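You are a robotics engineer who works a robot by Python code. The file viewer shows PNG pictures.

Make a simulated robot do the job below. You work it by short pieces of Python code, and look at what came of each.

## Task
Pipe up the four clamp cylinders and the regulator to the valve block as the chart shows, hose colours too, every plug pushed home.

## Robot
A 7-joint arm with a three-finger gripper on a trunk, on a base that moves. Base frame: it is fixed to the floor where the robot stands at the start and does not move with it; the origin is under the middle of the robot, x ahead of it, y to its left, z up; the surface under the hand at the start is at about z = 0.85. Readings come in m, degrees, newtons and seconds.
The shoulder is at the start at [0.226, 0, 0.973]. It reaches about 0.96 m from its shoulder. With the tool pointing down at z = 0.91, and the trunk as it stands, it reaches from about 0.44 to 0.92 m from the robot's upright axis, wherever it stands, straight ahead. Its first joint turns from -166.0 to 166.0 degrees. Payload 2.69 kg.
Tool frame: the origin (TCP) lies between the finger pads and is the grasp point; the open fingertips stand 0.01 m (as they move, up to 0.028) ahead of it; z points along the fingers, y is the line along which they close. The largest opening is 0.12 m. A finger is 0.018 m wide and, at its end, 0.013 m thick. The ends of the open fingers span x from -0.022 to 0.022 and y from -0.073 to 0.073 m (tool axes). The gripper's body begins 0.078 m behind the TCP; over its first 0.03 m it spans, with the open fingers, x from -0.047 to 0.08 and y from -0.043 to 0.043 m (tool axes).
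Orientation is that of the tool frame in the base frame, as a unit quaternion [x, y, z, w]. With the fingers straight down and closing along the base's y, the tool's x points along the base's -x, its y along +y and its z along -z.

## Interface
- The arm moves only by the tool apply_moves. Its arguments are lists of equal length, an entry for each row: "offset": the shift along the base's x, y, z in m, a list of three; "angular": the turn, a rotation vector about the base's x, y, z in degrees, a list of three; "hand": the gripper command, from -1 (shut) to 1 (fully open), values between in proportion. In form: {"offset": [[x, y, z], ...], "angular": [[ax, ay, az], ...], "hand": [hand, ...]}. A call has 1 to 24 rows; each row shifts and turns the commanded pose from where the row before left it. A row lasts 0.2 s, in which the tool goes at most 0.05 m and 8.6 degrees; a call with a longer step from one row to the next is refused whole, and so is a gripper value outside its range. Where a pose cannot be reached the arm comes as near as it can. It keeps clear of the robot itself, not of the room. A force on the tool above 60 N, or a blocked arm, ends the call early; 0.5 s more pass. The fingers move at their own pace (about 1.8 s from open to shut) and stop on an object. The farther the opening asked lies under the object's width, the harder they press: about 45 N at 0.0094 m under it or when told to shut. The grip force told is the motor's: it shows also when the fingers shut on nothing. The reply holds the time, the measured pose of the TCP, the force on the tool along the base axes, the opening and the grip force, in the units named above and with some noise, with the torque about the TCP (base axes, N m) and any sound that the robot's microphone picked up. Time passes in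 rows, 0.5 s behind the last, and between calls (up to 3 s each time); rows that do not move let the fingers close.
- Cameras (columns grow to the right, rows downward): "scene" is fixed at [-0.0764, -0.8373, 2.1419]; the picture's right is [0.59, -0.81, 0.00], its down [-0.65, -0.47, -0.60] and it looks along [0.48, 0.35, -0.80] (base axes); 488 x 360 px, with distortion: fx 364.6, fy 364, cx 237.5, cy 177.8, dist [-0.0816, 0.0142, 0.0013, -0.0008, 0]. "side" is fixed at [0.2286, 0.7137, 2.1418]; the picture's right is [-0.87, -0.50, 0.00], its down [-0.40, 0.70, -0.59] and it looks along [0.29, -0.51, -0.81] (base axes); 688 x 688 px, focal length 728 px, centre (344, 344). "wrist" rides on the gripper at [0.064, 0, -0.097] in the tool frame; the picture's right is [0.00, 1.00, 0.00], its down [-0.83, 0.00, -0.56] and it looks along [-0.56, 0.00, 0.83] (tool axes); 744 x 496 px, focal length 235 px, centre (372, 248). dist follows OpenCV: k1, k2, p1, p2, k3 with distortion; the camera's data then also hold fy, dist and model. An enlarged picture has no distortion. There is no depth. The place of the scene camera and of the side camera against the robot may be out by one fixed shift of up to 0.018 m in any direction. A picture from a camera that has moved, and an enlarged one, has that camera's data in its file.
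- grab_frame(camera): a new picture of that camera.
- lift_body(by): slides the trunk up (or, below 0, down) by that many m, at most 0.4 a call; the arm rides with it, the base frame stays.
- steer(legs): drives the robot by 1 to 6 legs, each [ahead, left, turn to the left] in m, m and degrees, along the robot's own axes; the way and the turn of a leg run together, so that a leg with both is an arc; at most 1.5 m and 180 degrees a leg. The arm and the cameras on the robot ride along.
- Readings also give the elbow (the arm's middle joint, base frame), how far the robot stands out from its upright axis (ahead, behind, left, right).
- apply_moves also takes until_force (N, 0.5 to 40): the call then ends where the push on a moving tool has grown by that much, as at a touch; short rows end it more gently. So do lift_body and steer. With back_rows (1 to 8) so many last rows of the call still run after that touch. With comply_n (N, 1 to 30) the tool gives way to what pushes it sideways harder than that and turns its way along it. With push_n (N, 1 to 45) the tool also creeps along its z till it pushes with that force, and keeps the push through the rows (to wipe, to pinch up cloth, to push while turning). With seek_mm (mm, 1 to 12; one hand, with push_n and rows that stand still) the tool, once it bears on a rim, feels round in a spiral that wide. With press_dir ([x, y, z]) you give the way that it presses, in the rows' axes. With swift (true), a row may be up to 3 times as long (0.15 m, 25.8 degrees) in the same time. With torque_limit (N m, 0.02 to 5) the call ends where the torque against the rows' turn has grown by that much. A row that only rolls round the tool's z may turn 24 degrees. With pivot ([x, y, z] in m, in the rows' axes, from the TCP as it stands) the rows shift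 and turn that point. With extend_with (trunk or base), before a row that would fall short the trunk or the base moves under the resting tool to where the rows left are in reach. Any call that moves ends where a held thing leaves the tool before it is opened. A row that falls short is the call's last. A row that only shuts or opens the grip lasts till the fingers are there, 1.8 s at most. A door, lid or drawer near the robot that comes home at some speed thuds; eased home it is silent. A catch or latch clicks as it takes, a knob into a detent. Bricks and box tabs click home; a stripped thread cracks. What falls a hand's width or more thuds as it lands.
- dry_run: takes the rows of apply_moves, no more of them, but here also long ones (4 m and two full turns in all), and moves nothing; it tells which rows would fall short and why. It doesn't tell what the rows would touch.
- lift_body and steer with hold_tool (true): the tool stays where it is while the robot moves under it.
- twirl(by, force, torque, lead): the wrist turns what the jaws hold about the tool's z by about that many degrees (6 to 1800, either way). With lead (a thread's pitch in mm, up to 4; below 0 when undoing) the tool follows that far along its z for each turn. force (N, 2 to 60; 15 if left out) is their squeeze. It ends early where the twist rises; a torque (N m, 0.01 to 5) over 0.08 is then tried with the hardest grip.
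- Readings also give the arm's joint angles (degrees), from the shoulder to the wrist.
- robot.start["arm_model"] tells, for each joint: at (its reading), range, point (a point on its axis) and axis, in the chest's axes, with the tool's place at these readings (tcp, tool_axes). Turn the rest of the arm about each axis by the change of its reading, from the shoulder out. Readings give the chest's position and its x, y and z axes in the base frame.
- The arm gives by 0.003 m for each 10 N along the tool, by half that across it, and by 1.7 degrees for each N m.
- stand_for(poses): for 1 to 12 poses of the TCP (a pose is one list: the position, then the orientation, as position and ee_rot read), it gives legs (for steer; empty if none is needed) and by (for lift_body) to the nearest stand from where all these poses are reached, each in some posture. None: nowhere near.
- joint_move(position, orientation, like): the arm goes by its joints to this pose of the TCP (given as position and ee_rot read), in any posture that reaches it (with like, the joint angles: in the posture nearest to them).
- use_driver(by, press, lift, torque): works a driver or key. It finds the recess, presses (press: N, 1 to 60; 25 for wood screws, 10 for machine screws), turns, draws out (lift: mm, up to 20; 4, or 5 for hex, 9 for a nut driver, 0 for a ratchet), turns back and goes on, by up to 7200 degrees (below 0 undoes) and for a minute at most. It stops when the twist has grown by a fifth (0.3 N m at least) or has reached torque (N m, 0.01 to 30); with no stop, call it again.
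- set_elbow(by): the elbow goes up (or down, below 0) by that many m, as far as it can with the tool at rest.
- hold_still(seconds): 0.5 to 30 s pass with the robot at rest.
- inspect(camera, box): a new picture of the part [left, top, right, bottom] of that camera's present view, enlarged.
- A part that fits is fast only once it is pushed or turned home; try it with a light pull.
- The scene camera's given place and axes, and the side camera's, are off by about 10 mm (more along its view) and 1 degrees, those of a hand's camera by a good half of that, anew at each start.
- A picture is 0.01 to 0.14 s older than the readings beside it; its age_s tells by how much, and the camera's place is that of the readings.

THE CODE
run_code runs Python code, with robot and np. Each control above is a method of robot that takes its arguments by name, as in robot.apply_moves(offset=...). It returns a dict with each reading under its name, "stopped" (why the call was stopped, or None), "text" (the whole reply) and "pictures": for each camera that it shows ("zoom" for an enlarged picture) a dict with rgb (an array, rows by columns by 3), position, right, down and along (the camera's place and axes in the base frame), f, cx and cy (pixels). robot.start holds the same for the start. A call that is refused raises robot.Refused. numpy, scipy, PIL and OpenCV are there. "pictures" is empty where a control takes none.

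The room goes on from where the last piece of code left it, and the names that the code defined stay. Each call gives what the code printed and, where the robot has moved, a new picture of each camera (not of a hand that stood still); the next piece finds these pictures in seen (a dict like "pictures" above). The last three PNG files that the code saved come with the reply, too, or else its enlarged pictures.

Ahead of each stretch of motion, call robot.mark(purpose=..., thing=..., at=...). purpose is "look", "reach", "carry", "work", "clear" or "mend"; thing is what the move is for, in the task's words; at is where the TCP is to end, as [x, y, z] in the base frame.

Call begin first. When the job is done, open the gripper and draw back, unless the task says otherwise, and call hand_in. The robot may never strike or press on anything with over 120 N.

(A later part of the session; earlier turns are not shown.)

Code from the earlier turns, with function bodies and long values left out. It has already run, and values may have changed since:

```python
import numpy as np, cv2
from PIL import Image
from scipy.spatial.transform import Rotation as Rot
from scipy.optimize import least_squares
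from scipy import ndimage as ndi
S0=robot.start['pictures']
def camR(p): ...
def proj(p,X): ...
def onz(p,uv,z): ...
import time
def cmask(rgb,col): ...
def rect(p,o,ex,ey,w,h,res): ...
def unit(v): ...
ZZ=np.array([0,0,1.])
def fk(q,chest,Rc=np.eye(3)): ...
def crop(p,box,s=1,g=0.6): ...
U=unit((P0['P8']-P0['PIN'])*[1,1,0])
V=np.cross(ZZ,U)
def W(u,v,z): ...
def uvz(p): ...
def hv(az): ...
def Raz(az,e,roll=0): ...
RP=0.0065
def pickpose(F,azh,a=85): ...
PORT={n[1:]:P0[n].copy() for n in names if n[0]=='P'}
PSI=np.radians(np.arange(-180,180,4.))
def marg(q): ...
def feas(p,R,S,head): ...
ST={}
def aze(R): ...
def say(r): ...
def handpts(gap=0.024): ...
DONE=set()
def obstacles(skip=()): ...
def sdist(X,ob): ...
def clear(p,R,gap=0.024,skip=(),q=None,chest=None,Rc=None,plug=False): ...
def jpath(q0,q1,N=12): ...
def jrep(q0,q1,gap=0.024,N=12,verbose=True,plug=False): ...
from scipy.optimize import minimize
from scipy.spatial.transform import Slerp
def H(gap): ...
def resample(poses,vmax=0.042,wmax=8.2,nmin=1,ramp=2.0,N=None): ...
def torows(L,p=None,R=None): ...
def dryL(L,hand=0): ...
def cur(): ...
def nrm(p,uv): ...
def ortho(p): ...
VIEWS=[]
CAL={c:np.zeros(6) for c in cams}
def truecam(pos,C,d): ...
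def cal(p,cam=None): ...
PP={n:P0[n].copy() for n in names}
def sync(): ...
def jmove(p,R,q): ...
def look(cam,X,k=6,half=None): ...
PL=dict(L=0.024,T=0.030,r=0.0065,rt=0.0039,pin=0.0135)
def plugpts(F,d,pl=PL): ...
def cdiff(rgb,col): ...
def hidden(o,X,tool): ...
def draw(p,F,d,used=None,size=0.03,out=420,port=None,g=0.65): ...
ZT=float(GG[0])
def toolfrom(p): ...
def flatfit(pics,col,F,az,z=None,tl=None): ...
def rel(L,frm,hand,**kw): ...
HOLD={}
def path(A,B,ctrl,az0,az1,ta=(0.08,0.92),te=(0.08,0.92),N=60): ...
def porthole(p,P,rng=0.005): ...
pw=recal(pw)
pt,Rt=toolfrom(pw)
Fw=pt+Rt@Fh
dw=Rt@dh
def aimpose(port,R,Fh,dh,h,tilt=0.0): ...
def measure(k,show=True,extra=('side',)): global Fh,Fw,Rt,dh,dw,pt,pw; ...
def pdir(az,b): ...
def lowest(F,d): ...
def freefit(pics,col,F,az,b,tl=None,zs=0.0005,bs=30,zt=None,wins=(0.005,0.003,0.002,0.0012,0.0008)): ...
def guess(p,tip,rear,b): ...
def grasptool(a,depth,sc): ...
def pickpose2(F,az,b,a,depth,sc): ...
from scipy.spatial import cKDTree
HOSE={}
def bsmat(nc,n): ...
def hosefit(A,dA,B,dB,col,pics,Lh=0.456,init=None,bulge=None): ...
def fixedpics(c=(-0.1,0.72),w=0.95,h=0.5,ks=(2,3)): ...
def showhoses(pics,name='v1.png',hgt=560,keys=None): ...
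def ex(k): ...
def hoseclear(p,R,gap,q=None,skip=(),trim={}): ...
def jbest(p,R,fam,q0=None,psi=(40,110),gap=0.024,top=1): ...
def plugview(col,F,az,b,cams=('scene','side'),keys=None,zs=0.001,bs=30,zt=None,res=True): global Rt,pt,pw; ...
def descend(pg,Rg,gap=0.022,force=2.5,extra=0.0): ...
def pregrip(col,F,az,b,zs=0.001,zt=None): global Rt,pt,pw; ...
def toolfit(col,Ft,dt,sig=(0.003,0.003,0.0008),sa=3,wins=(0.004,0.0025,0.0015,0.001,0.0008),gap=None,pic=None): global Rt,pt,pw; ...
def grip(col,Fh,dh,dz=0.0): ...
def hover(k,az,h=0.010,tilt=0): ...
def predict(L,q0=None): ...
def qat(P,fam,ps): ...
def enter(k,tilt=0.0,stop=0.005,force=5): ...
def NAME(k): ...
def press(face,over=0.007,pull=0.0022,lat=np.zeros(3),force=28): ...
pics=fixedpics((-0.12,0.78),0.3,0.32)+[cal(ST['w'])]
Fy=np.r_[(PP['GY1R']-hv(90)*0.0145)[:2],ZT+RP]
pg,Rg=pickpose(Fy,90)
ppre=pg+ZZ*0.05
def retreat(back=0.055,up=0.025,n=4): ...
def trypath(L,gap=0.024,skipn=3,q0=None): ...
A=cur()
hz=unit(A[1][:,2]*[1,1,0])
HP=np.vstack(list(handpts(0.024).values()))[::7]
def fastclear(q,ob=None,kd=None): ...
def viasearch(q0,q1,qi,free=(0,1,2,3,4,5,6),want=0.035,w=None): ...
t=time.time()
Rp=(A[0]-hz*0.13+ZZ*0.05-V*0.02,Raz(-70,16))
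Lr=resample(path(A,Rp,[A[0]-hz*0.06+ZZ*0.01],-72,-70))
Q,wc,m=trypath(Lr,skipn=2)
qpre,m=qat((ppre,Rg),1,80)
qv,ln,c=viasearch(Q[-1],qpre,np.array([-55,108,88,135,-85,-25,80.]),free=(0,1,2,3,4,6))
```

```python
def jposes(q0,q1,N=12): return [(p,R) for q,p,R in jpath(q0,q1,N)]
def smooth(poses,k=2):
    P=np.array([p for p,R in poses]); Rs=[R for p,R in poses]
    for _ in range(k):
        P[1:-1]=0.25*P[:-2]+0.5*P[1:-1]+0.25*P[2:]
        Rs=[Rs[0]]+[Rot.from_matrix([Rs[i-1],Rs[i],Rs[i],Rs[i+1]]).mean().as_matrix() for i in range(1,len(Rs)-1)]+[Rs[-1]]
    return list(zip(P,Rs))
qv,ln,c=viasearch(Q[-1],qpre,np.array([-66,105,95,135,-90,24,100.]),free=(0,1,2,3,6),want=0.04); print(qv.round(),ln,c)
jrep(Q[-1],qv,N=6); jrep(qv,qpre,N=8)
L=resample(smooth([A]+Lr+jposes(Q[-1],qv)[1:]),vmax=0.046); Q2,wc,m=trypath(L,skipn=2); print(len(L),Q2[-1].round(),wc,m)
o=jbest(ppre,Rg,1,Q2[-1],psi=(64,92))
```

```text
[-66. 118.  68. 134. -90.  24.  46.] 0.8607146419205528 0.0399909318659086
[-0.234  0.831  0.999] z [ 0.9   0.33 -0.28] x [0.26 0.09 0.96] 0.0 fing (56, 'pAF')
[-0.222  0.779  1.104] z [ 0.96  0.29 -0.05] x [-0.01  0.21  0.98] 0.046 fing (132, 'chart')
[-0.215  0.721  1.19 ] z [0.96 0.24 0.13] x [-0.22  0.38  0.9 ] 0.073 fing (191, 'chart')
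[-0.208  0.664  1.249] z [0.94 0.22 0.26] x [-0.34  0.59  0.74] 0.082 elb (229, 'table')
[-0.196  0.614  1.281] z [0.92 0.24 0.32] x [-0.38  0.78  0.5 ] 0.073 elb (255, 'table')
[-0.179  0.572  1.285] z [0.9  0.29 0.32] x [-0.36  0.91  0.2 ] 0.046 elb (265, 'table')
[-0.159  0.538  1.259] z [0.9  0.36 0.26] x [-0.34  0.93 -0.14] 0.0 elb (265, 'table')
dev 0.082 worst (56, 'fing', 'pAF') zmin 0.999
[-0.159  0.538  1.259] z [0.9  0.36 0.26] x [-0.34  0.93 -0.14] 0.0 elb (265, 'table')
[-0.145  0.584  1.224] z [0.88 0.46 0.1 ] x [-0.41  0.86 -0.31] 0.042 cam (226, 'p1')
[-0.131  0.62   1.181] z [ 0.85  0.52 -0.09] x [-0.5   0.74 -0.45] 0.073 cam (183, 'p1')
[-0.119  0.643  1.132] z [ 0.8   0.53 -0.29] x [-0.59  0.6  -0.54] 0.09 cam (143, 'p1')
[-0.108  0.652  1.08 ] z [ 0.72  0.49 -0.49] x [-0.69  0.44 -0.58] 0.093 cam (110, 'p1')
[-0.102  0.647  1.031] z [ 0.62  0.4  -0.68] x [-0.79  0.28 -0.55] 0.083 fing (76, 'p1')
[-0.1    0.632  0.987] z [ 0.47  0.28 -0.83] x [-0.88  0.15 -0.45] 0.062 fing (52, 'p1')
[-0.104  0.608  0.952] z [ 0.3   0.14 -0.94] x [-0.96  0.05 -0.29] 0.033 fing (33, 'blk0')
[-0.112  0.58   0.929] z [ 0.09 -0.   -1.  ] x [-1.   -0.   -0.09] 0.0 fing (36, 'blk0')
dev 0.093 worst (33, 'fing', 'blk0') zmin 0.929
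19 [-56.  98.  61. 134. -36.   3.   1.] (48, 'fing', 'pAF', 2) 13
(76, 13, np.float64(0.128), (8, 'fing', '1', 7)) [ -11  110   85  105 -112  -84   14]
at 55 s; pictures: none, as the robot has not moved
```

```python
def letgo(L,name,dz=-0.002,gap=0.024):
    robot.mark(purpose='clear',thing=name,at=L[-1][0].tolist())
    off,ang=torows(L); off=[[0,0,dz],[0,0,0]]+off; ang=[[0,0,0]]*2+ang
    r=say(robot.apply_moves(offset=off,angular=ang,hand=[-1]+[H(gap)]*(len(off)-1))); sync(); return r
Rp=(W(-0.27,0.69,1.02),Raz(-72,18)); Lr=resample(path(A,Rp,[A[0]-hz*0.13+ZZ*0.02,W(-0.27,0.80,1.02)],-72,-72)); Q,wc,m=trypath(Lr,skipn=2); print(len(Lr),Q[-1].round(),wc,[uvz(l[0]).round(3).tolist() for l in Lr[:4]])
qv,ln,c=viasearch(Q[-1],qpre,np.array([-53,90,84,128,-130,-25,50.]),free=(0,1,2,3,4,6),want=0.04); print(qv.round(),ln,c)
d1=jrep(Q[-1],qv,N=6); d2=jrep(qv,qpre,N=6,verbose=False)
if wc[0]>15 and c>0.03 and d1<0.17:
    letgo(Lr,'blue hose plug in B rear')
    robot.mark(purpose='reach',thing='yellow hose, plug for port 2',at=pg.tolist())
    ob=obstacles(); kd=cKDTree(np.vstack(list(HOSE.values())))
    def jsafe(q1,N=14): 
        ob=obstacles(); kd=cKDTree(np.vstack(list(HOSE.values()))); return min(fastclear(ST['q']+(q1-ST['q'])*t,ob,kd)[0] for t in np.linspace(0,1,N+1)[1:])
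    def jq(q): p,R=fk(q,ST['chest'],ST['Rc'])[:2]; return jmove(p,R,q)
    if jsafe(qv)>0.025:
        jq(qv)
        print(jsafe(qpre))
        if jsafe(qpre)>0.025:
            jmove(ppre,Rg,qpre)
            F,az,b=plugview('y',Fy,90,0,cams=('scene',),zs=0.0002,bs=0.5)
```

```text
9 [-52.  96.  85. 105.  24.  42.  64.] (41, 'fing', 'pAF', 2) [[-0.12, 0.887, 0.95], [-0.149, 0.877, 0.957], [-0.185, 0.859, 0.967], [-0.217, 0.837, 0.981]]
[ -57.   99.   82.  135. -128.  -25.   36.] 0.44910300020152455 0.03999809901774742
[-0.27  0.69  1.02] z [ 0.9   0.29 -0.31] x [0.29 0.1  0.95] 0.0 fing (68, 'p1')
[-0.242  0.683  1.089] z [ 0.94  0.35 -0.02] x [-0.12  0.39  0.92] 0.074 fing (113, 'p1')
[-0.237  0.69   1.127] z [0.88 0.46 0.13] x [-0.44  0.65  0.62] 0.112 fing (147, 'p1')
[-0.237  0.697  1.125] z [0.8  0.58 0.12] x [-0.6   0.79  0.14] 0.11 fing (139, 'p1')
[-0.227  0.685  1.088] z [ 0.77  0.63 -0.03] x [-0.6   0.71 -0.37] 0.078 fing (101, 'p1')
[-0.204  0.639  1.037] z [ 0.81  0.54 -0.24] x [-0.51  0.42 -0.75] 0.037 fing (57, 'p1')
[-0.174  0.554  0.998] z [ 0.87  0.29 -0.4 ] x [-0.41 -0.   -0.91] 0.0 fing (89, 'p1')
dev 0.112 worst (57, 'fing', 'p1') zmin 0.998
dev 0.019 worst (36, 'fing', 'blk0') zmin 0.921
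t 57.6 uvz [-0.2733  0.6919  1.0179] az/e/roll [-71.7  17.5   0.3] F [0.2 0.3 0. ] gap 0.0236 grip 0.1 q [-52  96  86 104  24  42  64] S [-0.339  0.151  1.029] stop: None ["joints allow a turn about the tool's z of: [140.0, -270.0]"]
t 61.5 uvz [-0.1731  0.5546  0.9998] az/e/roll [105.7 156.5   6.7] F [-0.  -0.2  0.1] gap 0.0236 grip 0.1 q [ -56   96   81  135 -123  -27   31] S [-0.339  0.151  1.029] stop: None []
  miss mm [1.  0.4 0.7] deg [-0.09  0.09 -0.03]
0.03663556028185212
t 63.8 uvz [-0.1123  0.58    0.9297] az/e/roll [89.9 95.1  0.2] F [-0.4  0.3  0. ] gap 0.0236 grip 0.1 q [ -10  105   81  105 -108  -89   12] S [-0.339  0.151  1.03 ] stop: None []
  miss mm [-0.4 -0.3  0.5] deg [ 0.16 -0.06 -0.08]
weak 6 0.74; resect ['2', '3', '4', '5', 'BF'] E [ 1.6 -0.   0.5  0.2 -1.3  0.6] res 0.5
plug [-0.0849  0.5813  0.8565] az 90.4 tilt -1.8 low mm -0.2 n [92, 80] cost 25.4
at 64 s; pictures: scene, wrist, side, v1.png
```

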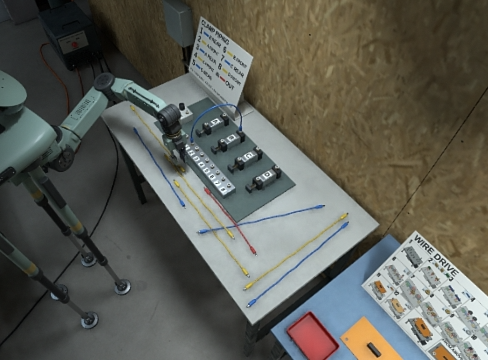

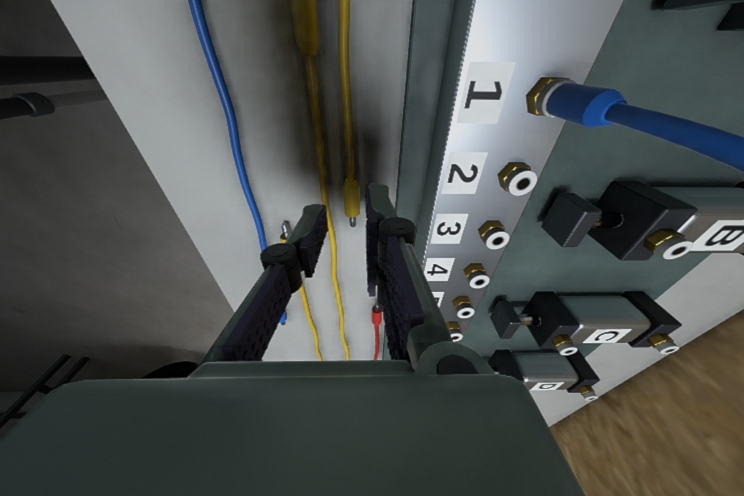

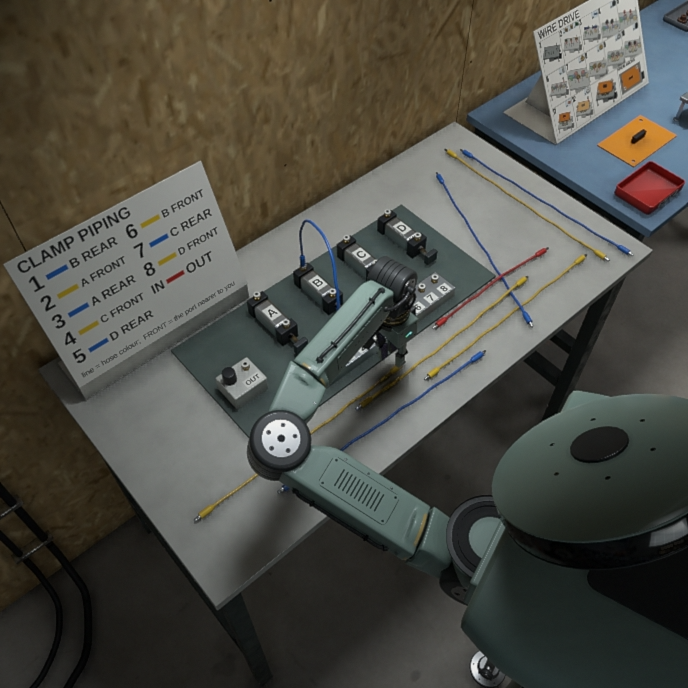

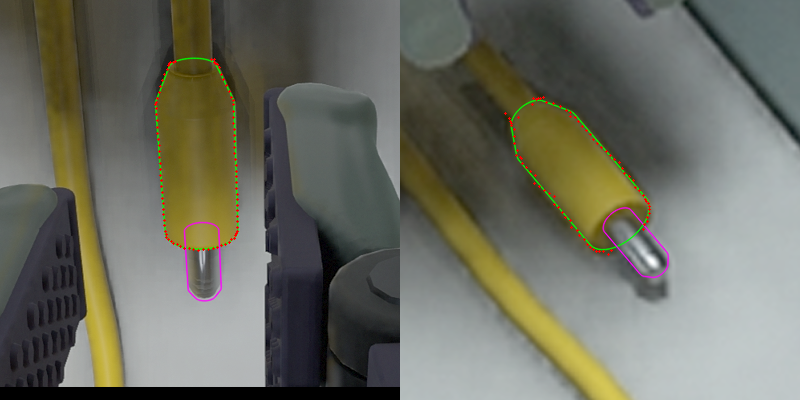

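```python
F,az,us=flatfit([pw],'y',F,az,tl=(pt,Rt,ST['gap'])); print(uvz(F).round(4),az)
def flatgrasp(F,az,a=89,sc=0.003):
    dep=RP-0.044*np.cos(np.radians(a))-0.0003; return pickpose2(F,az,0,a,dep,sc)+(grasptool(a,dep,sc),)
pg,Rg,(Ft,dt)=flatgrasp(F,az); print(uvz(pg).round(4),Ft)
# where the neighbouring hose runs
im=cmask(rect(pw,np.r_[F[:2],ZT+0.003]+hv(az)*0.025,V,-U,0.07,0.02,0.0002),'y')>0.12; col=im.mean(0)>0.3; xs=(np.nonzero(col)[0]+.5)*0.2-35; print('yellow at lateral mm',xs[xs<-9].min(),xs[xs<-9].max())
h0=pt[2]-pg[2]; side=V*0.0042
hs=list(np.linspace(h0,0.009,10)[1:]); L=[]; sl=Slerp([0,1],Rot.from_matrix([Rt,Rg]))
for i,h in enumerate(hs):
    t=min(1,(i+1)/5); p=pt+(pg-pt)*t; p[2]=pg[2]+h; L.append((p,sl(t).as_matrix()))
for h,s in [(0.0072,0.3),(0.006,0.8),(0.0045,1),(0.0025,1),(0.001,1),(0,1),(-0.0008,1),(-0.0016,1),(-0.0024,1)]: L.append((pg+side*s+ZZ*h,Rg))
rel(L,(pt,Rt),H(0.0175),until_force=2.5)
Fh,dh,u=toolfit('y',Ft+[0,-0.002,0],dt,sig=(0.003,0.003,0.0005),sa=2)
Image.fromarray(np.hstack([draw(pw,pt+Rt@Fh,Rt@dh,u,out=400),crop(pw,(0,48,744,448))])).save('v1.png')
```

```text
[-0.0848  0.5812  0.8559] 90.33499258051134
[-0.1101  0.5811  0.8781] [-0.02499954  0.          0.02262026]
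yellow at lateral mm -24.7 -17.5
t 67.4 uvz [-0.1111  0.5848  0.8782] az/e/roll [90.3 91.1 -0.1] F [-0.3 -0.2 -0.4] gap 0.0176 grip 0.1 q [  -8  103   88  105 -103  -88   11] S [-0.34  0.15  1.03] stop: stopped in row 16: the force on the tool changed by as much as was asked; the commanded pose now lies on the row's line, as far along as the tool got ["joints allow a turn about the tool's z of: [160.0, -190.0]", "stopped in row 16: the force on the tool changed by as much as was asked; the commanded pose now lies on the row's line, as far along as the tool got"]
in tool mm [-22.5  -1.7  20.8] pitch 2.2 yaw 0.6 n 84 cost 11.9
at 67 s; pictures: scene, wrist, side, v1.png
```

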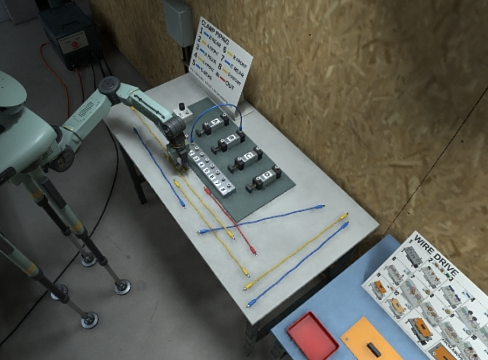

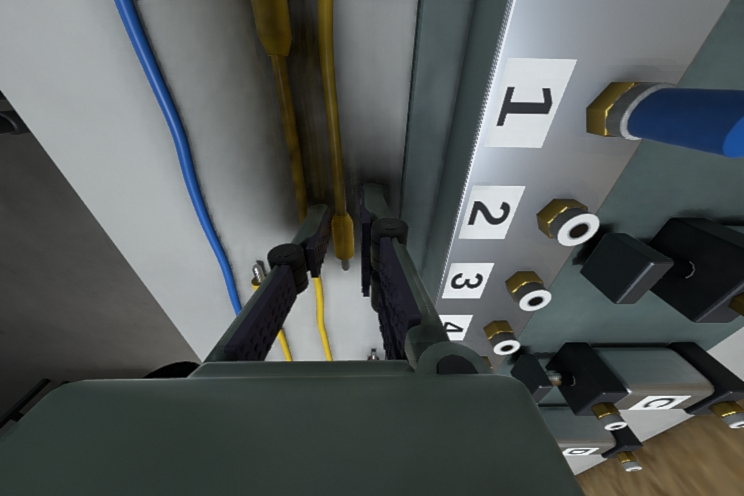

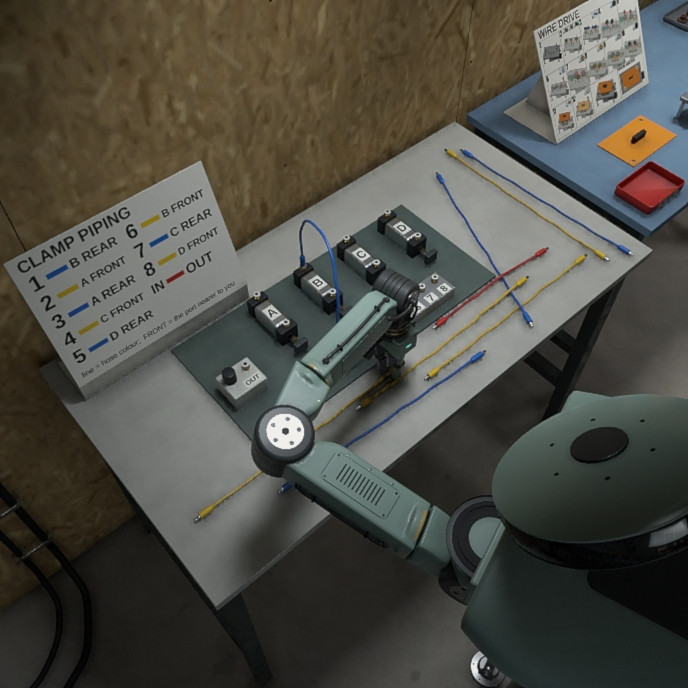

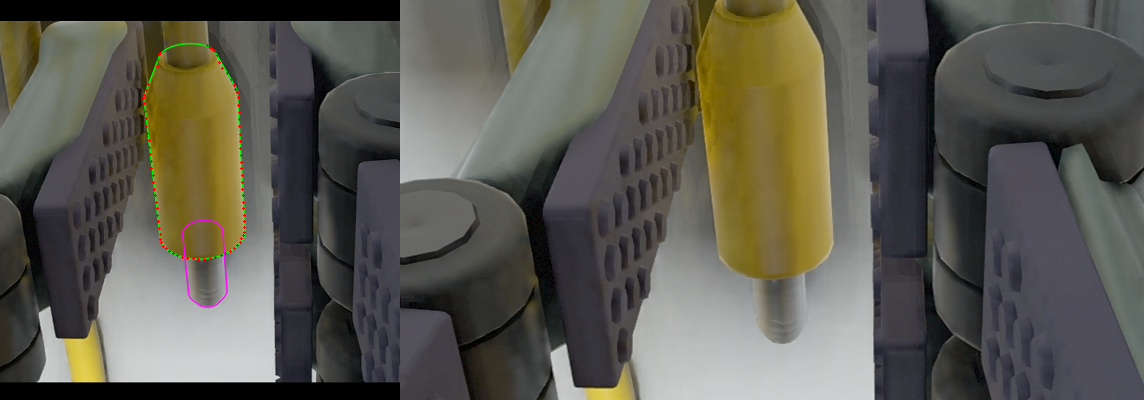

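```python
import inspect as _i
_ls=least_squares
BIAS={'b':0.0,'y':0.0,'r':0.0}
def fitplug(pics,col,model,x0,prior,tool=None,wins=(0.004,0.0025,0.0015,0.001,0.0008),pl=None):
    if pl is None:
        e_=BIAS[col]; P_=dict(PL,r=PL['r']+e_,rt=PL['rt']+e_,L=PL['L']+e_,T=PL['T']+e_); pl=lambda x:P_
    x=np.array(x0,float); maps=[cdiff(p['rgb'],col) for p in pics]; used=[]
    for win in wins:
        F,d=model(x); X=plugpts(F,d,pl(x)); C=[]; used=[]
        for p,m in zip(pics,maps):
            uv=proj(p,X); sc=p['f']/((F-p['position'])@p['along']); hl=cv2.convexHull(uv.astype(np.float32),returnPoints=False).ravel(); cen=uv.mean(0); I=[]
            for i,j in zip(hl,np.roll(hl,-1)):
                ln=np.linalg.norm(uv[j]-uv[i]); n=max(1,int(ln/sc/0.001))
                if ln<1e-6: continue
                nv=np.array([uv[j][1]-uv[i][1],uv[i][0]-uv[j][0]])/ln; nv*=np.sign(nv@(uv[i]-cen))
                for t in (np.arange(n)+.5)/n: I.append((i,j,t,nv[0],nv[1]))
            I=np.array(I); i,j,t,nv=I[:,0].astype(int),I[:,1].astype(int),I[:,2:3],I[:,3:]
            Xs=X[i]*(1-t)+X[j]*t; q=proj(p,Xs); ok=~hidden(p['position'],Xs,tool)
            w=max(3.,win*sc); s=np.linspace(-w,w,41); sx=(q[:,:1]+nv[:,:1]*s-.5).astype(np.float32); sy=(q[:,1:]+nv[:,1:]*s-.5).astype(np.float32)
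            pr=cv2.remap(m,sx,sy,cv2.INTER_LINEAR,borderMode=cv2.BORDER_REPLICATE); gr=-(pr[:,2:]-pr[:,:-2]); gr=ndi.uniform_filter1d(gr,3,axis=1); k=gr.argmax(1)
            mid=(q+cen)/2; inner=np.percentile(m[np.clip(mid[:,1].astype(int),0,m.shape[0]-1),np.clip(mid[:,0].astype(int),0,m.shape[1]-1)],70)
            drop=np.array([a[:b+2].max()-a[b+1:].min() for a,b in zip(pr,k)]); outv=np.array([a[b+1:].min() for a,b in zip(pr,k)])
            ok&=(k>0)&(k<38)&(drop>max(0.6,0.25*inner))&(outv<0.5*max(inner,1))
            e=q+nv*s[k+1][:,None]; C.append((p,i[ok],j[ok],t[ok],nv[ok],e[ok],sc)); used.append(e[ok])
        def rs(x):
            X=plugpts(*model(x),pl(x)); r=[prior(x)]
            for p,i,j,t,nv,e,sc in C:
                if len(i):
                    v=((proj(p,X[i]*(1-t)+X[j]*t)-e)*nv).sum(1)/max(1.0,sc*win*0.15); r.append(np.sign(v)*np.sqrt(np.log1p(v*v))*0.6)
            return np.concatenate(r)
        s_=least_squares(rs,x,x_scale=0.001); x=s_.x
    return x,used,s_
for e_ in (0,0.00008,0.00015,0.0002):
    BIAS['y']=e_; print(e_,end=' '); Fh,dh,u=toolfit('y',np.array([-0.024,-0.0018,0.0228]),dt,sig=(0.003,0.003,0.00005),sa=0.5,pic=pw)
```

```text
0 in tool mm [-24.   -2.   22.8] pitch 1.0 yaw 0.2 n 80 cost 10.1
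8e-05 in tool mm [-23.9  -1.9  22.8] pitch 1.0 yaw 0.5 n 82 cost 5.9
0.00015 in tool mm [-23.9  -2.   22.8] pitch 1.1 yaw 0.5 n 76 cost 6.0
0.0002 in tool mm [-23.9  -2.   22.8] pitch 1.3 yaw 0.4 n 74 cost 8.5
at 67 s; pictures: none, as the robot has not moved
```

```python
BIAS.update(y=0.00011,r=0.00006)
Fh,dh,u=toolfit('y',np.array([-0.024,-0.0018,0.0228]),dt,sig=(0.003,0.003,0.00005),sa=0.5,pic=pw)
grip('y',Fh,dh)
def tocarry(k,az0,az1,ctrl,h=0.010,tilt=0,**kw):
    A=cur(); B=hover(k,az1,h,tilt); L=resample(path(A,B,ctrl(A[0],B[0]),az0,az1,**kw),vmax=0.038)
    Q,wc,m=trypath(L[:-2],0.013,skipn=2); Q=predict(L); print('rows',len(L),'end q',Q[-1].round(),'worst',wc,'margin',round(marg(Q).min()),'elbow',uvz(fk(Q[-1],ST['chest'],ST['Rc'])[2][3]).round(3))
    ph=[sdist((p+R@(HOLD['F']+HOLD['d']*0.012))[None],obstacles()).min() for p,R in L[2:-1]]; print('pin clear mm',round(min(ph)*1000))
    return A,B,L,wc
A,B,L,wc=tocarry('2',90,-5,lambda a,b:[a+ZZ*0.10-V*0.02,b+ZZ*0.06-V*0.07],ta=(0.05,0.8),te=(0.08,0.85))
tx=dryL(L); print(tx)
if wc[0]>10 and tx.startswith('every'):
    robot.mark(purpose='carry',thing='yellow hose plug to port 2',at=(B[0]-ZZ*0.023).tolist())
    rel(L,A,-1); measure('2')
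```

```text
in tool mm [-23.9  -1.9  22.8] pitch 1.0 yaw 0.5 n 80 cost 5.3
t 68.5 uvz [-0.1112  0.5848  0.8782] az/e/roll [90.3 91.2 -0.1] F [-0.  -0.2 -0.8] gap 0.0128 grip 44.7 q [  -8  103   88  105 -103  -88   11] S [-0.34  0.15  1.03] stop: None ['mean force: [0.07, -0.07, 0.01]', "joints allow a turn about the tool's z of: [160.0, -190.0]"]
in tool mm [-24.2  -0.2  22.8] pitch 1.0 yaw -1.0 n 50 cost 6.7
rows 20 end q [  1. 124. 124. 135. -13. -96.  42.] worst (22, 'fing', 'p1', 17) margin -5 elbow [-0.407  0.455  1.213]
pin clear mm 17
every row is in reach
t 73.0 uvz [-0.1351  0.6601  0.9516] az/e/roll [-4.7  0.6  0.9] F [0.8 0.5 0.1] gap 0.0128 grip 45.1 q [ -9 107 112 135  -2 -99  62] S [-0.34   0.15   1.029] stop: None ["joints allow a turn about the tool's z of: [130.0, -320.0]"]
weak 2 0.74; resect ['4', 'IN', '5', '6', 'BF', '7', 'AF'] E [ 0.6  0.7 -0.2 -0.9  2.2 -0.4] res 1.8
slip mm [0.02 0.13 0.01] pitch 1.9 yaw -1.1
tool [-0.1328  0.6578  0.9511] [-4.9  0.8  1.1] tip-port [ 1.9 -2.  10. ] face-port [ 1.9 -2.3 23.2] dir [ 0.002  0.019 -1.   ]
at 74 s; pictures: scene, wrist, side, v1.png
```

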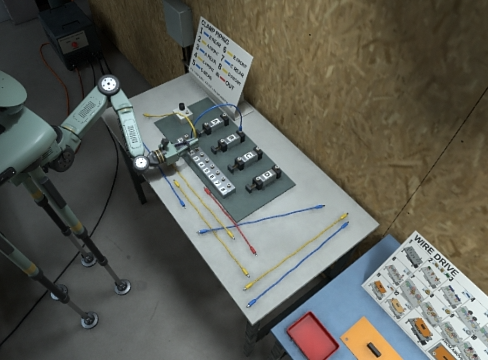

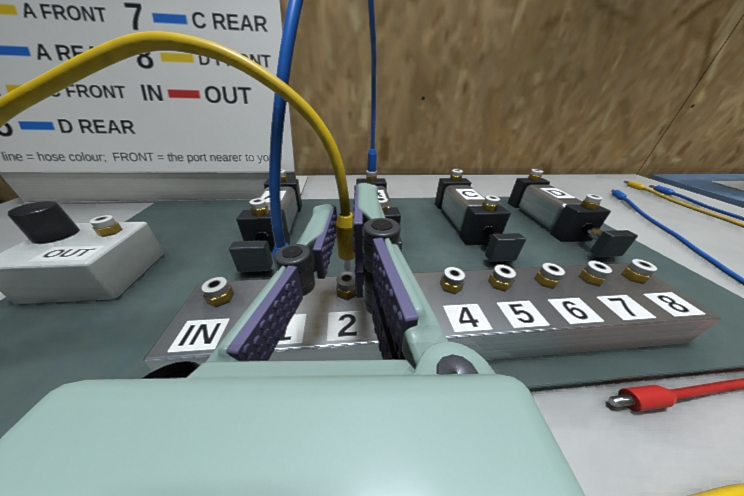

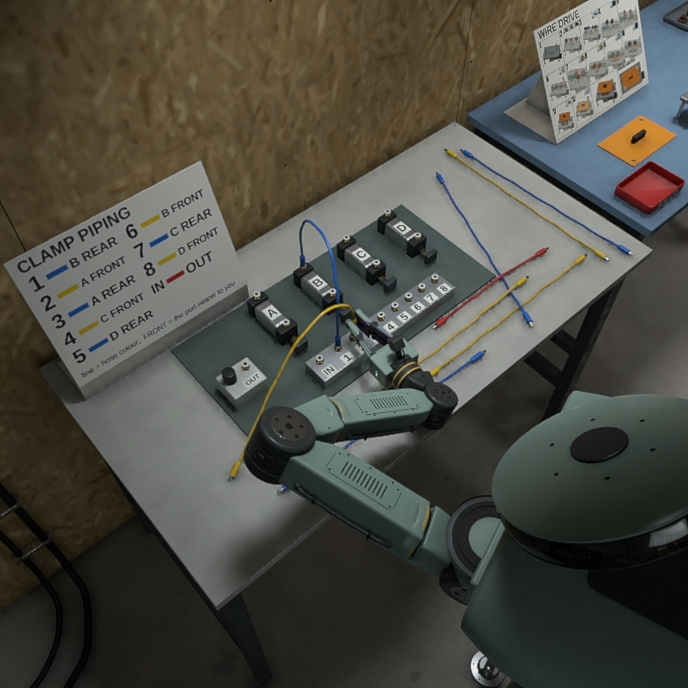

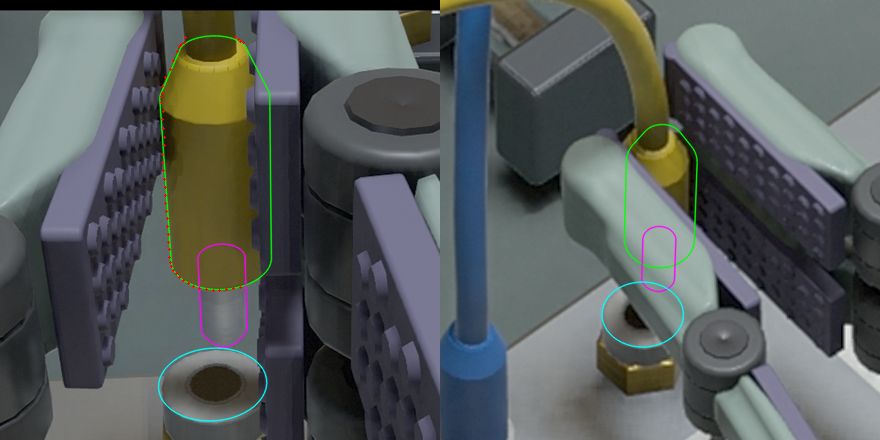

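```python
def resect(keys=None,maxn=7,must=None,verbose=True):
    base_=cal(ST['w']); tl=toolfrom(base_); cand=[]
    for k,P in PORT.items():
        if k in DONE or (keys and k not in keys): continue
        c=camR(base_)@(P-base_['position'])
        if c[2]<0.03: continue
        uv=proj(base_,P)[0]; dv=unit(P-base_['position'])
        if 12<uv[0]<732 and 12<uv[1]<365 and -dv[2]>0.2 and (k==must or not hidden(base_['position'],P[None],tl+(ST['gap'],))[0]): cand.append((np.linalg.norm(c)-(1 if k==must else 0),k))
    O=[]
    for _,k in sorted(cand)[:maxn]:
        p=look('wrist',PORT[k]); X,sc=porthole(p,PORT[k])
        if sc>(0.68 if k==must else 0.85): O.append((k,nrm(p,proj(p,X)[0])))
    pos,C=np.array(ST['w']['position']),ortho(ST['w'])
    def rs(e):
        o,Cc=truecam(pos,C,CAL['wrist']+e); r=[e/([0.0015]*3+[0.002]*3)]
        for k,xy in O: c=Cc@(PORT[k]-o); r.append((c[:2]/c[2]-xy)*c[2]/(0.0002 if k!=must else 0.00012))
        return np.concatenate(r)
    while True:
        s=least_squares(rs,np.zeros(6),x_scale=0.001); e=np.linalg.norm(s.fun[6:].reshape(-1,2),axis=1)
        if len(O)>3 and e.max()>1.5: print('drop',O[e.argmax()][0],e.max().round(1),end='; '); O.pop(e.argmax())
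        else: break
    ST['E']=s.x
    if verbose: print('resect',[k for k,_ in O],'E',(s.x*1000).round(1),'res',e.max().round(1) if O else None)
    return s.x
VIEWS[:]=VIEWS[:5]
measure('2',show=False)
tp=uvz(Fw+dw*PL['pin']-PORT['2'])
if np.abs(tp[:2]).max()<0.004:
    r=enter('2')
    if not r['stopped']: press(0.005)
    measure('2')
```

```text
resect ['2', '4', 'IN', '5', '6', 'BF', '7'] E [ 0.8  0.5 -0.2 -1.4  1.3 -0. ] res 1.1
slip mm [0.03 0.13 0.01] pitch 2.1 yaw -1.1
tool [-0.1327  0.6579  0.9513] [-4.8  0.8  1. ] tip-port [ 1.9 -1.8 10.2] face-port [ 1.9 -2.1 23.4] dir [ 0.001  0.022 -1.   ]
{'fing': (13, 'p1')}
t 78.6 uvz [-0.135   0.6624  0.9403] az/e/roll [-4.8  1.9  1.3] F [ 0.7 -2.3  0.7] gap 0.0128 grip 44.8 q [-10 106 112 135  -2 -98  61] S [-0.34   0.15   1.029] stop: stopped in row 7: the force on the tool changed by as much as was asked; the commanded pose now lies on the row's line, as far along as the tool got ["joints allow a turn about the tool's z of: [130.0, -320.0]", "stopped in row 7: the force on the tool changed by as much as was asked; the commanded pose now lies on the row's line, as far along as the tool got"]
resect ['4', 'IN', '5', '6', 'BF', '7'] E [ 0.7  0.7  0.2 -0.3  0.2 -0.7] res 0.3
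slip mm [-0.45  0.09 -0.07] pitch 0.1 yaw -1.7
tool [-0.1343  0.6607  0.9407] [-4.9  2.   1.4] tip-port [ 0.1 -0.9 -1.3] face-port [ 0.2 -0.5 11.9] dir [-0.008 -0.032 -0.999]
at 79 s; pictures: scene, wrist, side, n.png, v1.png
```

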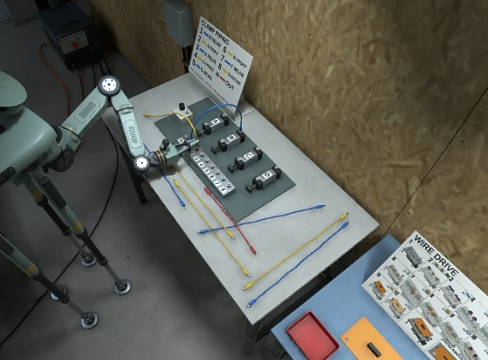

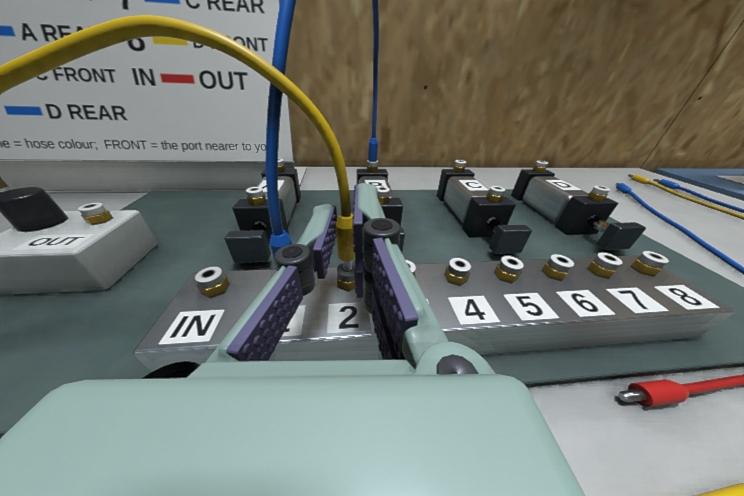

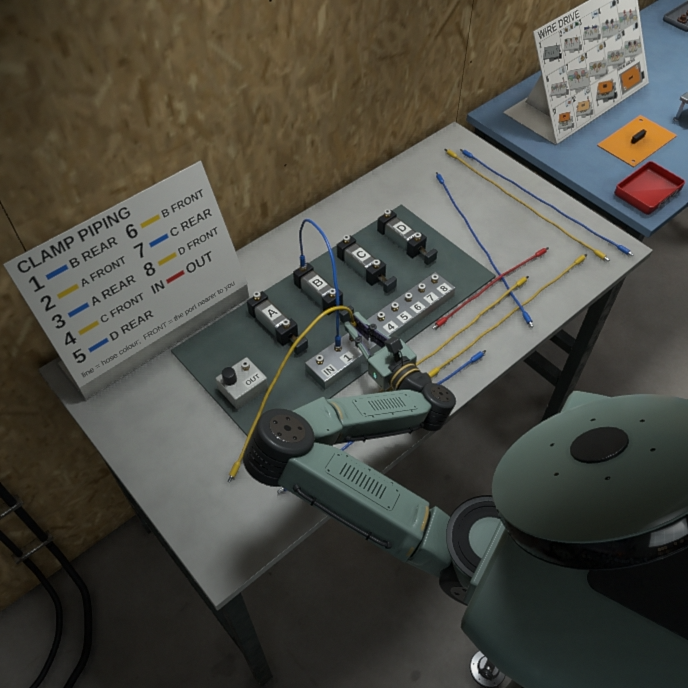

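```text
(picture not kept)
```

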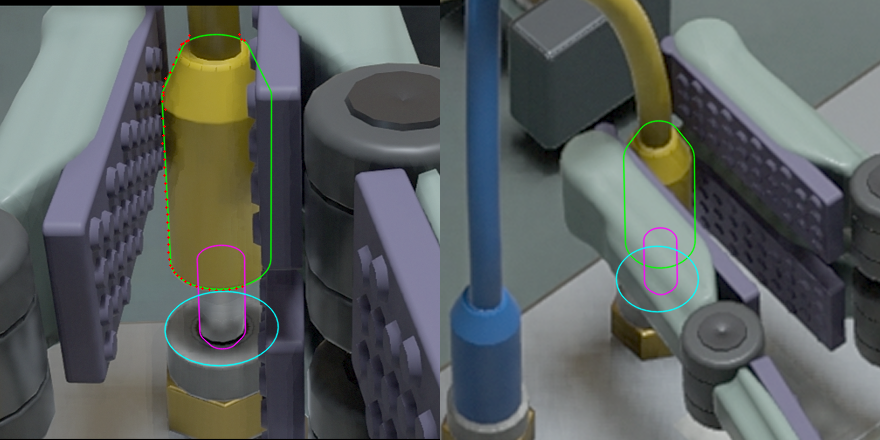

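```python
Image.fromarray(np.hstack([crop(HOLD['ref'],(250,150,500,450),2),crop(pw,(250,150,500,450),2)])).save('v2.png')
print([ (p['cx'],p['cy']) for p in (HOLD['ref'],pw)])
lat=-V*0.001+U*0.0002
offs=[lat]+[-ZZ*0.0015]*5
r=say(robot.apply_moves(offset=[o.tolist() for o in offs],angular=[[0,0,0]]*6,hand=[-1]*6,until_force=6)); sync()
if not r['stopped']: press(0.0045)
measure('2')
```

```text
[(520.7, 263.9), (520.7, 246.5)]
t 80.1 uvz [-0.1345  0.6621  0.936 ] az/e/roll [-4.9  1.5  1.3] F [ 1.8 -1.3  5.3] gap 0.0128 grip 45.0 q [ -9 105 114 134  -1 -98  61] S [-0.34  0.15  1.03] stop: None ["joints allow a turn about the tool's z of: [130.0, -320.0]"]
t 83.3 uvz [-0.1364  0.6622  0.9296] az/e/roll [-4.8  2.1  1.3] F [ 3.1 -0.4 -2.9] gap 0.0128 grip 44.4 q [ -9 105 114 134  -1 -98  61] S [-0.34   0.151  1.029] stop: None ['mean force: [-1.22, -1.46, -2.23]', "joints allow a turn about the tool's z of: [130.0, -320.0]", 'heard: snap']
resect ['3', '4', 'IN', '5', '6', 'BF'] E [ 0.7  1.1 -0.5  0.3 -0.2 -0.7] res 0.3
slip mm [-0.45  0.08 -0.07] pitch 0.2 yaw -1.6
tool [-0.1344  0.6607  0.9296] [-5.1  2.2  1.4] tip-port [  0.   -1.  -12.5] face-port [ 0.1 -0.6  0.7] dir [-0.007 -0.034 -0.999]
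at 83 s; pictures: scene, wrist, side, v2.png, v1.png
```

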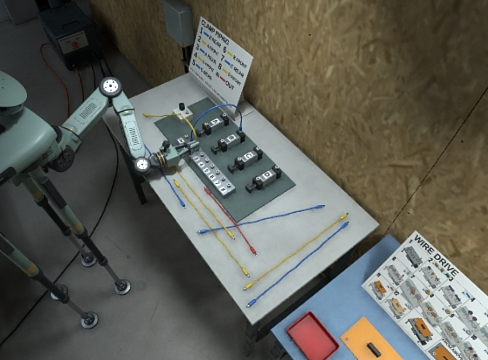

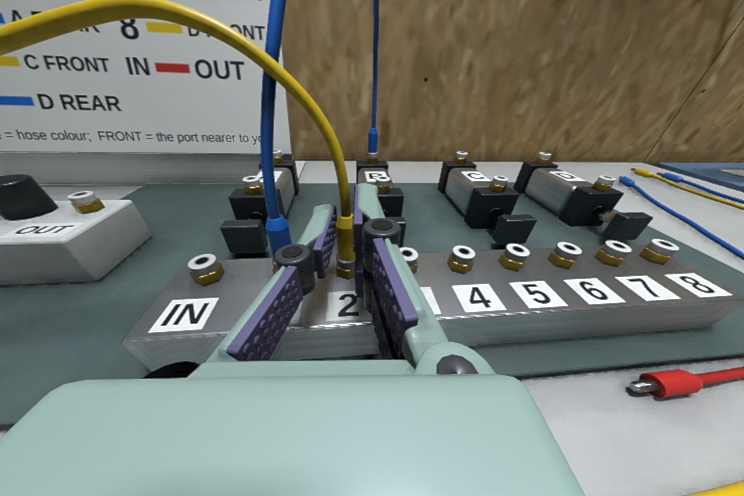

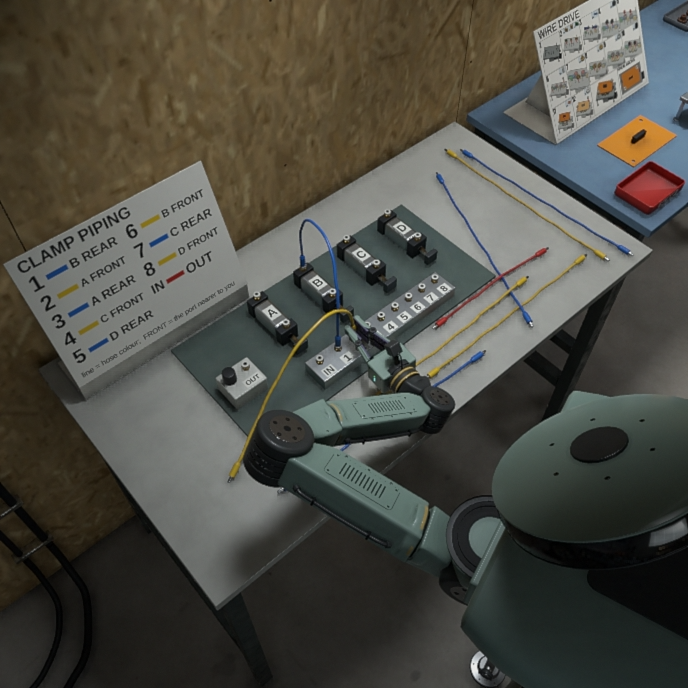

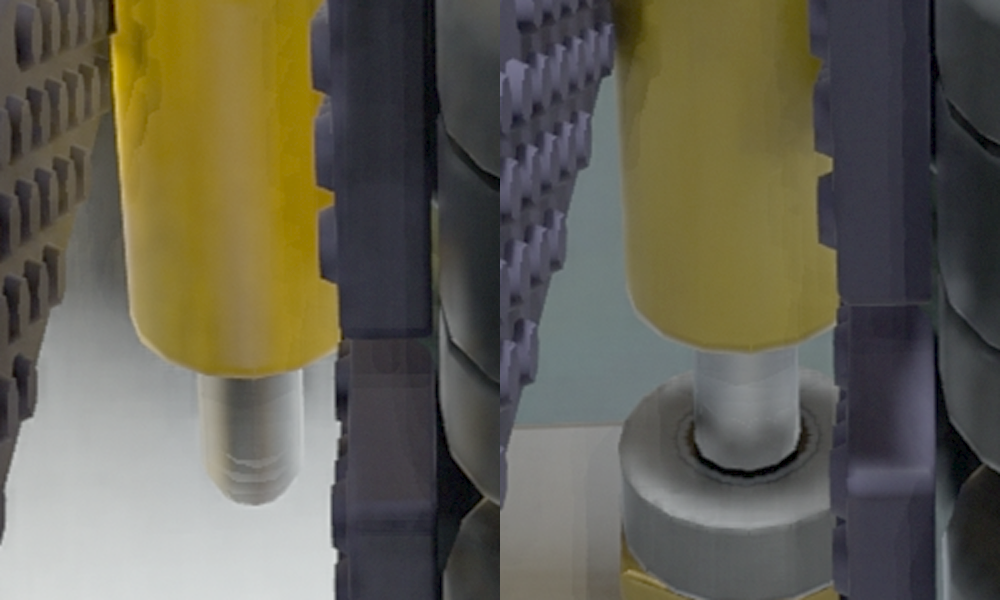

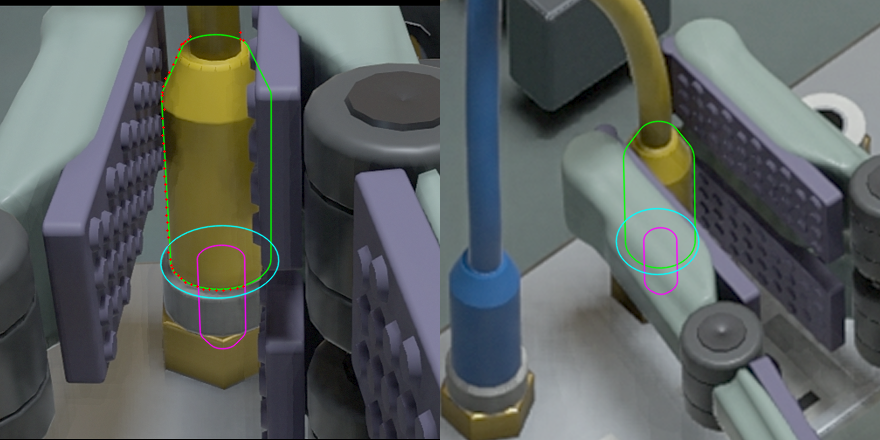

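```python
DONE.add('2')
def enter(k,tilt=0.0,stop=0.005,force=9):
    hz=unit(Rt[:,2]*[1,1,0]); P=PORT[k]-hz*0.0007+ZZ*0.0006
    B=aimpose(P,Rt,Fh,dh,0.0,tilt); h0=(Fw+dw*PL['pin']-P)[2]
    home=aimpose(P,Rt,Fh,dh,-PL['pin'],tilt); robot.mark(purpose='work',thing='push plug home in '+NAME(k),at=home[0].tolist())
    hs=list(np.linspace(h0,0.003,max(2,int(np.ceil((h0-0.003)/0.004)))+1)[1:])+list(np.linspace(0.003,stop-PL['pin'],7)[1:])
    n=len(hs)-6; sl=Slerp([0,1],Rot.from_matrix([Rt,B[1]])); tip0=Fw+dw*PL['pin']; T=Fh+dh*PL['pin']; L=[]
    for i,h in enumerate(hs):
        t=min(1,(i+1)/n); R=sl(t).as_matrix(); tip=tip0+(P-tip0)*t; tip[2]=P[2]+h; L.append((tip-R@T,R))
    c=clear(home[0],home[1],0.013,[k]); print({a:b for a,b in c.items() if b[0]<15})
    return rel(L,(pt,Rt),-1,until_force=force)
Fg=onz(cal(S0['side'],'side'),(234,472),0.858); print(uvz(Fg))
a=look('scene',Fg); b_=look('side',Fg)
Image.fromarray(np.hstack([np.pad(a['rgb'],((0,40),(0,0),(0,0))),b_['rgb'][144:544,144:544]])).save('v1.png')
```

```text
[-0.50069741  0.61141941  0.858     ]
at 83 s; pictures: v1.png
```

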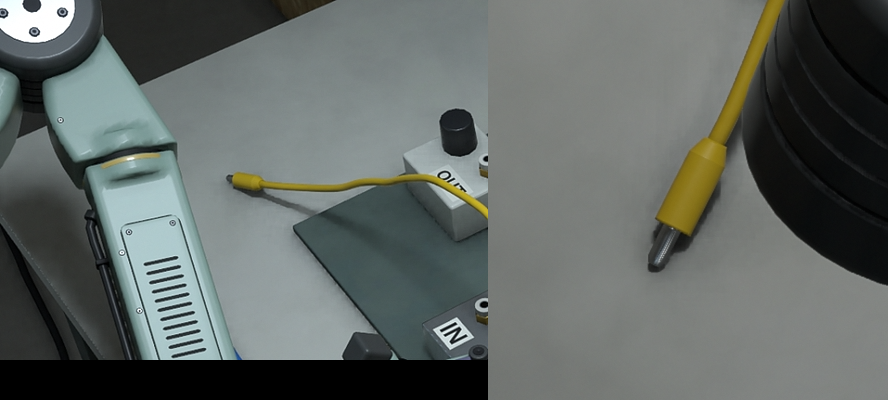

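```python
F,az,b,us=freefit([a,b_],'y',*guess(a,(227,178),(263,184),22),bs=15)
d=pdir(az,b); pics=fixedpics((-0.28,0.72),0.55,0.42)+[cal(ST['w'])]
HOSE['2']=hosefit(*ex('2'),F-d*PL['T'],-d,'y',pics); HOSE['1']=hosefit(*ex('1'),*ex('BR'),'b',pics)
print(uvz(HOSE['2'][::5]).round(3).tolist())
pg,Rg=pickpose2(F,az,b,74,0.0047,0.003); print(np.round(aze(Rg)),clear(pg,Rg,0.022)['fing'])
A=cur(); hz=unit(A[1][:,2]*[1,1,0]); az0,e0,_=aze(A[1])
Rp=(A[0]-hz*0.06+ZZ*0.025+U*0.005,Raz(az0-10,e0+4)); Lr=resample(path(A,Rp,[A[0]-hz*0.04],az0,az0-10,ta=(0.45,1),te=(0.3,1)),vmax=0.03); Q,wc,m=trypath(Lr,skipn=0); print(len(Lr),Q[-1].round(),wc,m)
for hh,back in [(0.06,0),(0.08,0.0)]:
    ppre=pg-Rg[:,2]*hh-hv(az)*back; o=jbest(ppre,Rg,0,Q[-1],top=2)
Image.fromarray(np.hstack([draw(p,F,d,u,out=300) for p,u in zip([a,b_],us)])).save('v1.png')
```

```text
plug [-0.5095  0.608   0.8557] az -67.7 tilt 17.9 low mm -0.1 n [80, 96] cost 9.7
[[-0.132, 0.683, 0.933], [-0.142, 0.687, 0.981], [-0.179, 0.687, 1.013], [-0.228, 0.684, 1.015], [-0.276, 0.681, 0.995], [-0.321, 0.671, 0.974], [-0.362, 0.661, 0.946], [-0.402, 0.65, 0.916], [-0.442, 0.636, 0.887], [-0.484, 0.619, 0.865]]
[-68.  88.   0.] (3, 'table')
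5 [-17. 110. 108. 147.  -4. -91.  63.] (1, 'fing', 'p2', 0) 0
(80, 16, np.float64(0.11), (1, 'fing', '2', 11)) [-54 108  83 102  70  92  36]
(84, 19, np.float64(0.116), (0, 'fing', '2', 10)) [-53 105  80 102  72  94  35]
(92, 13, np.float64(0.134), (1, 'fing', '2', 11)) [-52 100  74 100  75 102  34]
(80, 15, np.float64(0.114), (0, 'fing', '2', 11)) [-54 110  81 100  68  93  37]
at 83 s; pictures: v1.png
```

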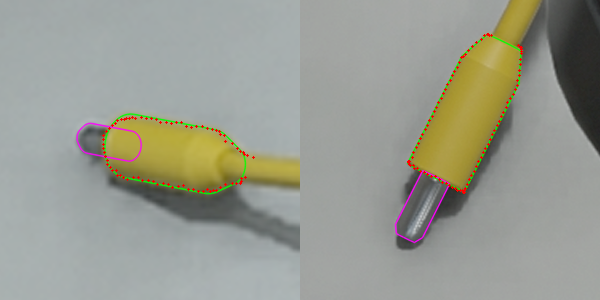

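```python
def hoversearch(pg,Rg,fam,q0,offs,psi=(60,100),want=0.02):
    ob=obstacles(); kd=cKDTree(np.vstack(list(HOSE.values()))); out=[]
    for off in offs:
        p=pg+off; m,q=feas(p,Rg,ST['S'],ST['head'])
        if q is None: continue
        for i in np.nonzero((m[fam]>6)&(np.degrees(PSI)>=psi[0])&(np.degrees(PSI)<=psi[1]))[0][::2]:
            r=[fastclear(q0+(q[fam,i]-q0)*t,ob,kd) for t in np.linspace(0,1,17)]; C=np.array([x[0] for x in r[2:]]); P=np.array([x[1] for x in r])
            t=np.clip((P-P[0])@(P[-1]-P[0])/np.sum((P[-1]-P[0])**2),0,1); dev=np.linalg.norm(P-P[0]-np.outer(t,P[-1]-P[0]),axis=1).max(); sink=min(P[0,2],P[-1,2])-P[:,2].min()
            out.append((min(C.min(),want)*30-np.linalg.norm(off)-0.002*max(0,14-m[fam,i])-10*max(0,dev-0.18)-10*max(0,sink-0.04),round(C.min(),3),round(dev,3),uvz(off).round(3),p,q[fam,i]))
    out.sort(key=lambda o:-o[0]); o=out[0]; print('hover clear',o[1],'dev',o[2],'offset',o[3],o[5].round()); return o
Rp=(A[0]-hz*0.055+ZZ*0.025,Raz(az0,e0+2)); Lr=resample(path(A,Rp,[A[0]-hz*0.035],az0,az0),vmax=0.03); Q=predict(Lr); print(Q[-1].round())
o=hoversearch(pg,Rg,0,Q[-1],[W(du,dv,h) for h in (0.06,0.09) for dv in (-0.03,-0.06,-0.09) for du in (0,-0.03)])
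if o[1]>=0.015:
    letgo(Lr,'yellow hose plug in port 2',dz=-0.0012)
    robot.mark(purpose='reach',thing='yellow hose, plug for A front',at=pg.tolist())
    print(jsafe(o[5]))
    if jsafe(o[5])>0.01:
        jmove(o[4],Rg,o[5]); F,az,b=plugview('y',F,az,b,cams=('scene',),bs=5)
```

```text
[ -10.  107.  108.  144.   -7. -105.   64.]
hover clear 0.028 dev 0.126 offset [ 0.   -0.06  0.06] [-63. 108.  79. 113.  68.  91.  33.]
t 85.2 uvz [-0.1396  0.6074  0.9548] az/e/roll [-5.2  4.  -0.1] F [ 0.2  0.6 -0.2] gap 0.0244 grip 0.1 q [ -10  106  108  144   -7 -105   64] S [-0.34   0.15   1.029] stop: None ["joints allow a turn about the tool's z of: [120.0, -330.0]"]
0.02034402555803939
t 90.2 uvz [-0.4879  0.5579  0.94  ] az/e/roll [-67.9  88.1  -0.2] F [-0.5  0.3 -0.1] gap 0.0244 grip 0.0 q [-63 108  79 113  68  91  34] S [-0.339  0.152  1.028] stop: None []
  miss mm [-0.6  0.7 -0.7] deg [ 0.17  0.06 -0.18]
resect [] E [0. 0. 0. 0. 0. 0.] res None
plug [-0.5104  0.6081  0.8548] az -67.4 tilt 18.3 low mm -1.1 n [94, 79] cost 12.1
at 90 s; pictures: scene, wrist, side, v1.png
```

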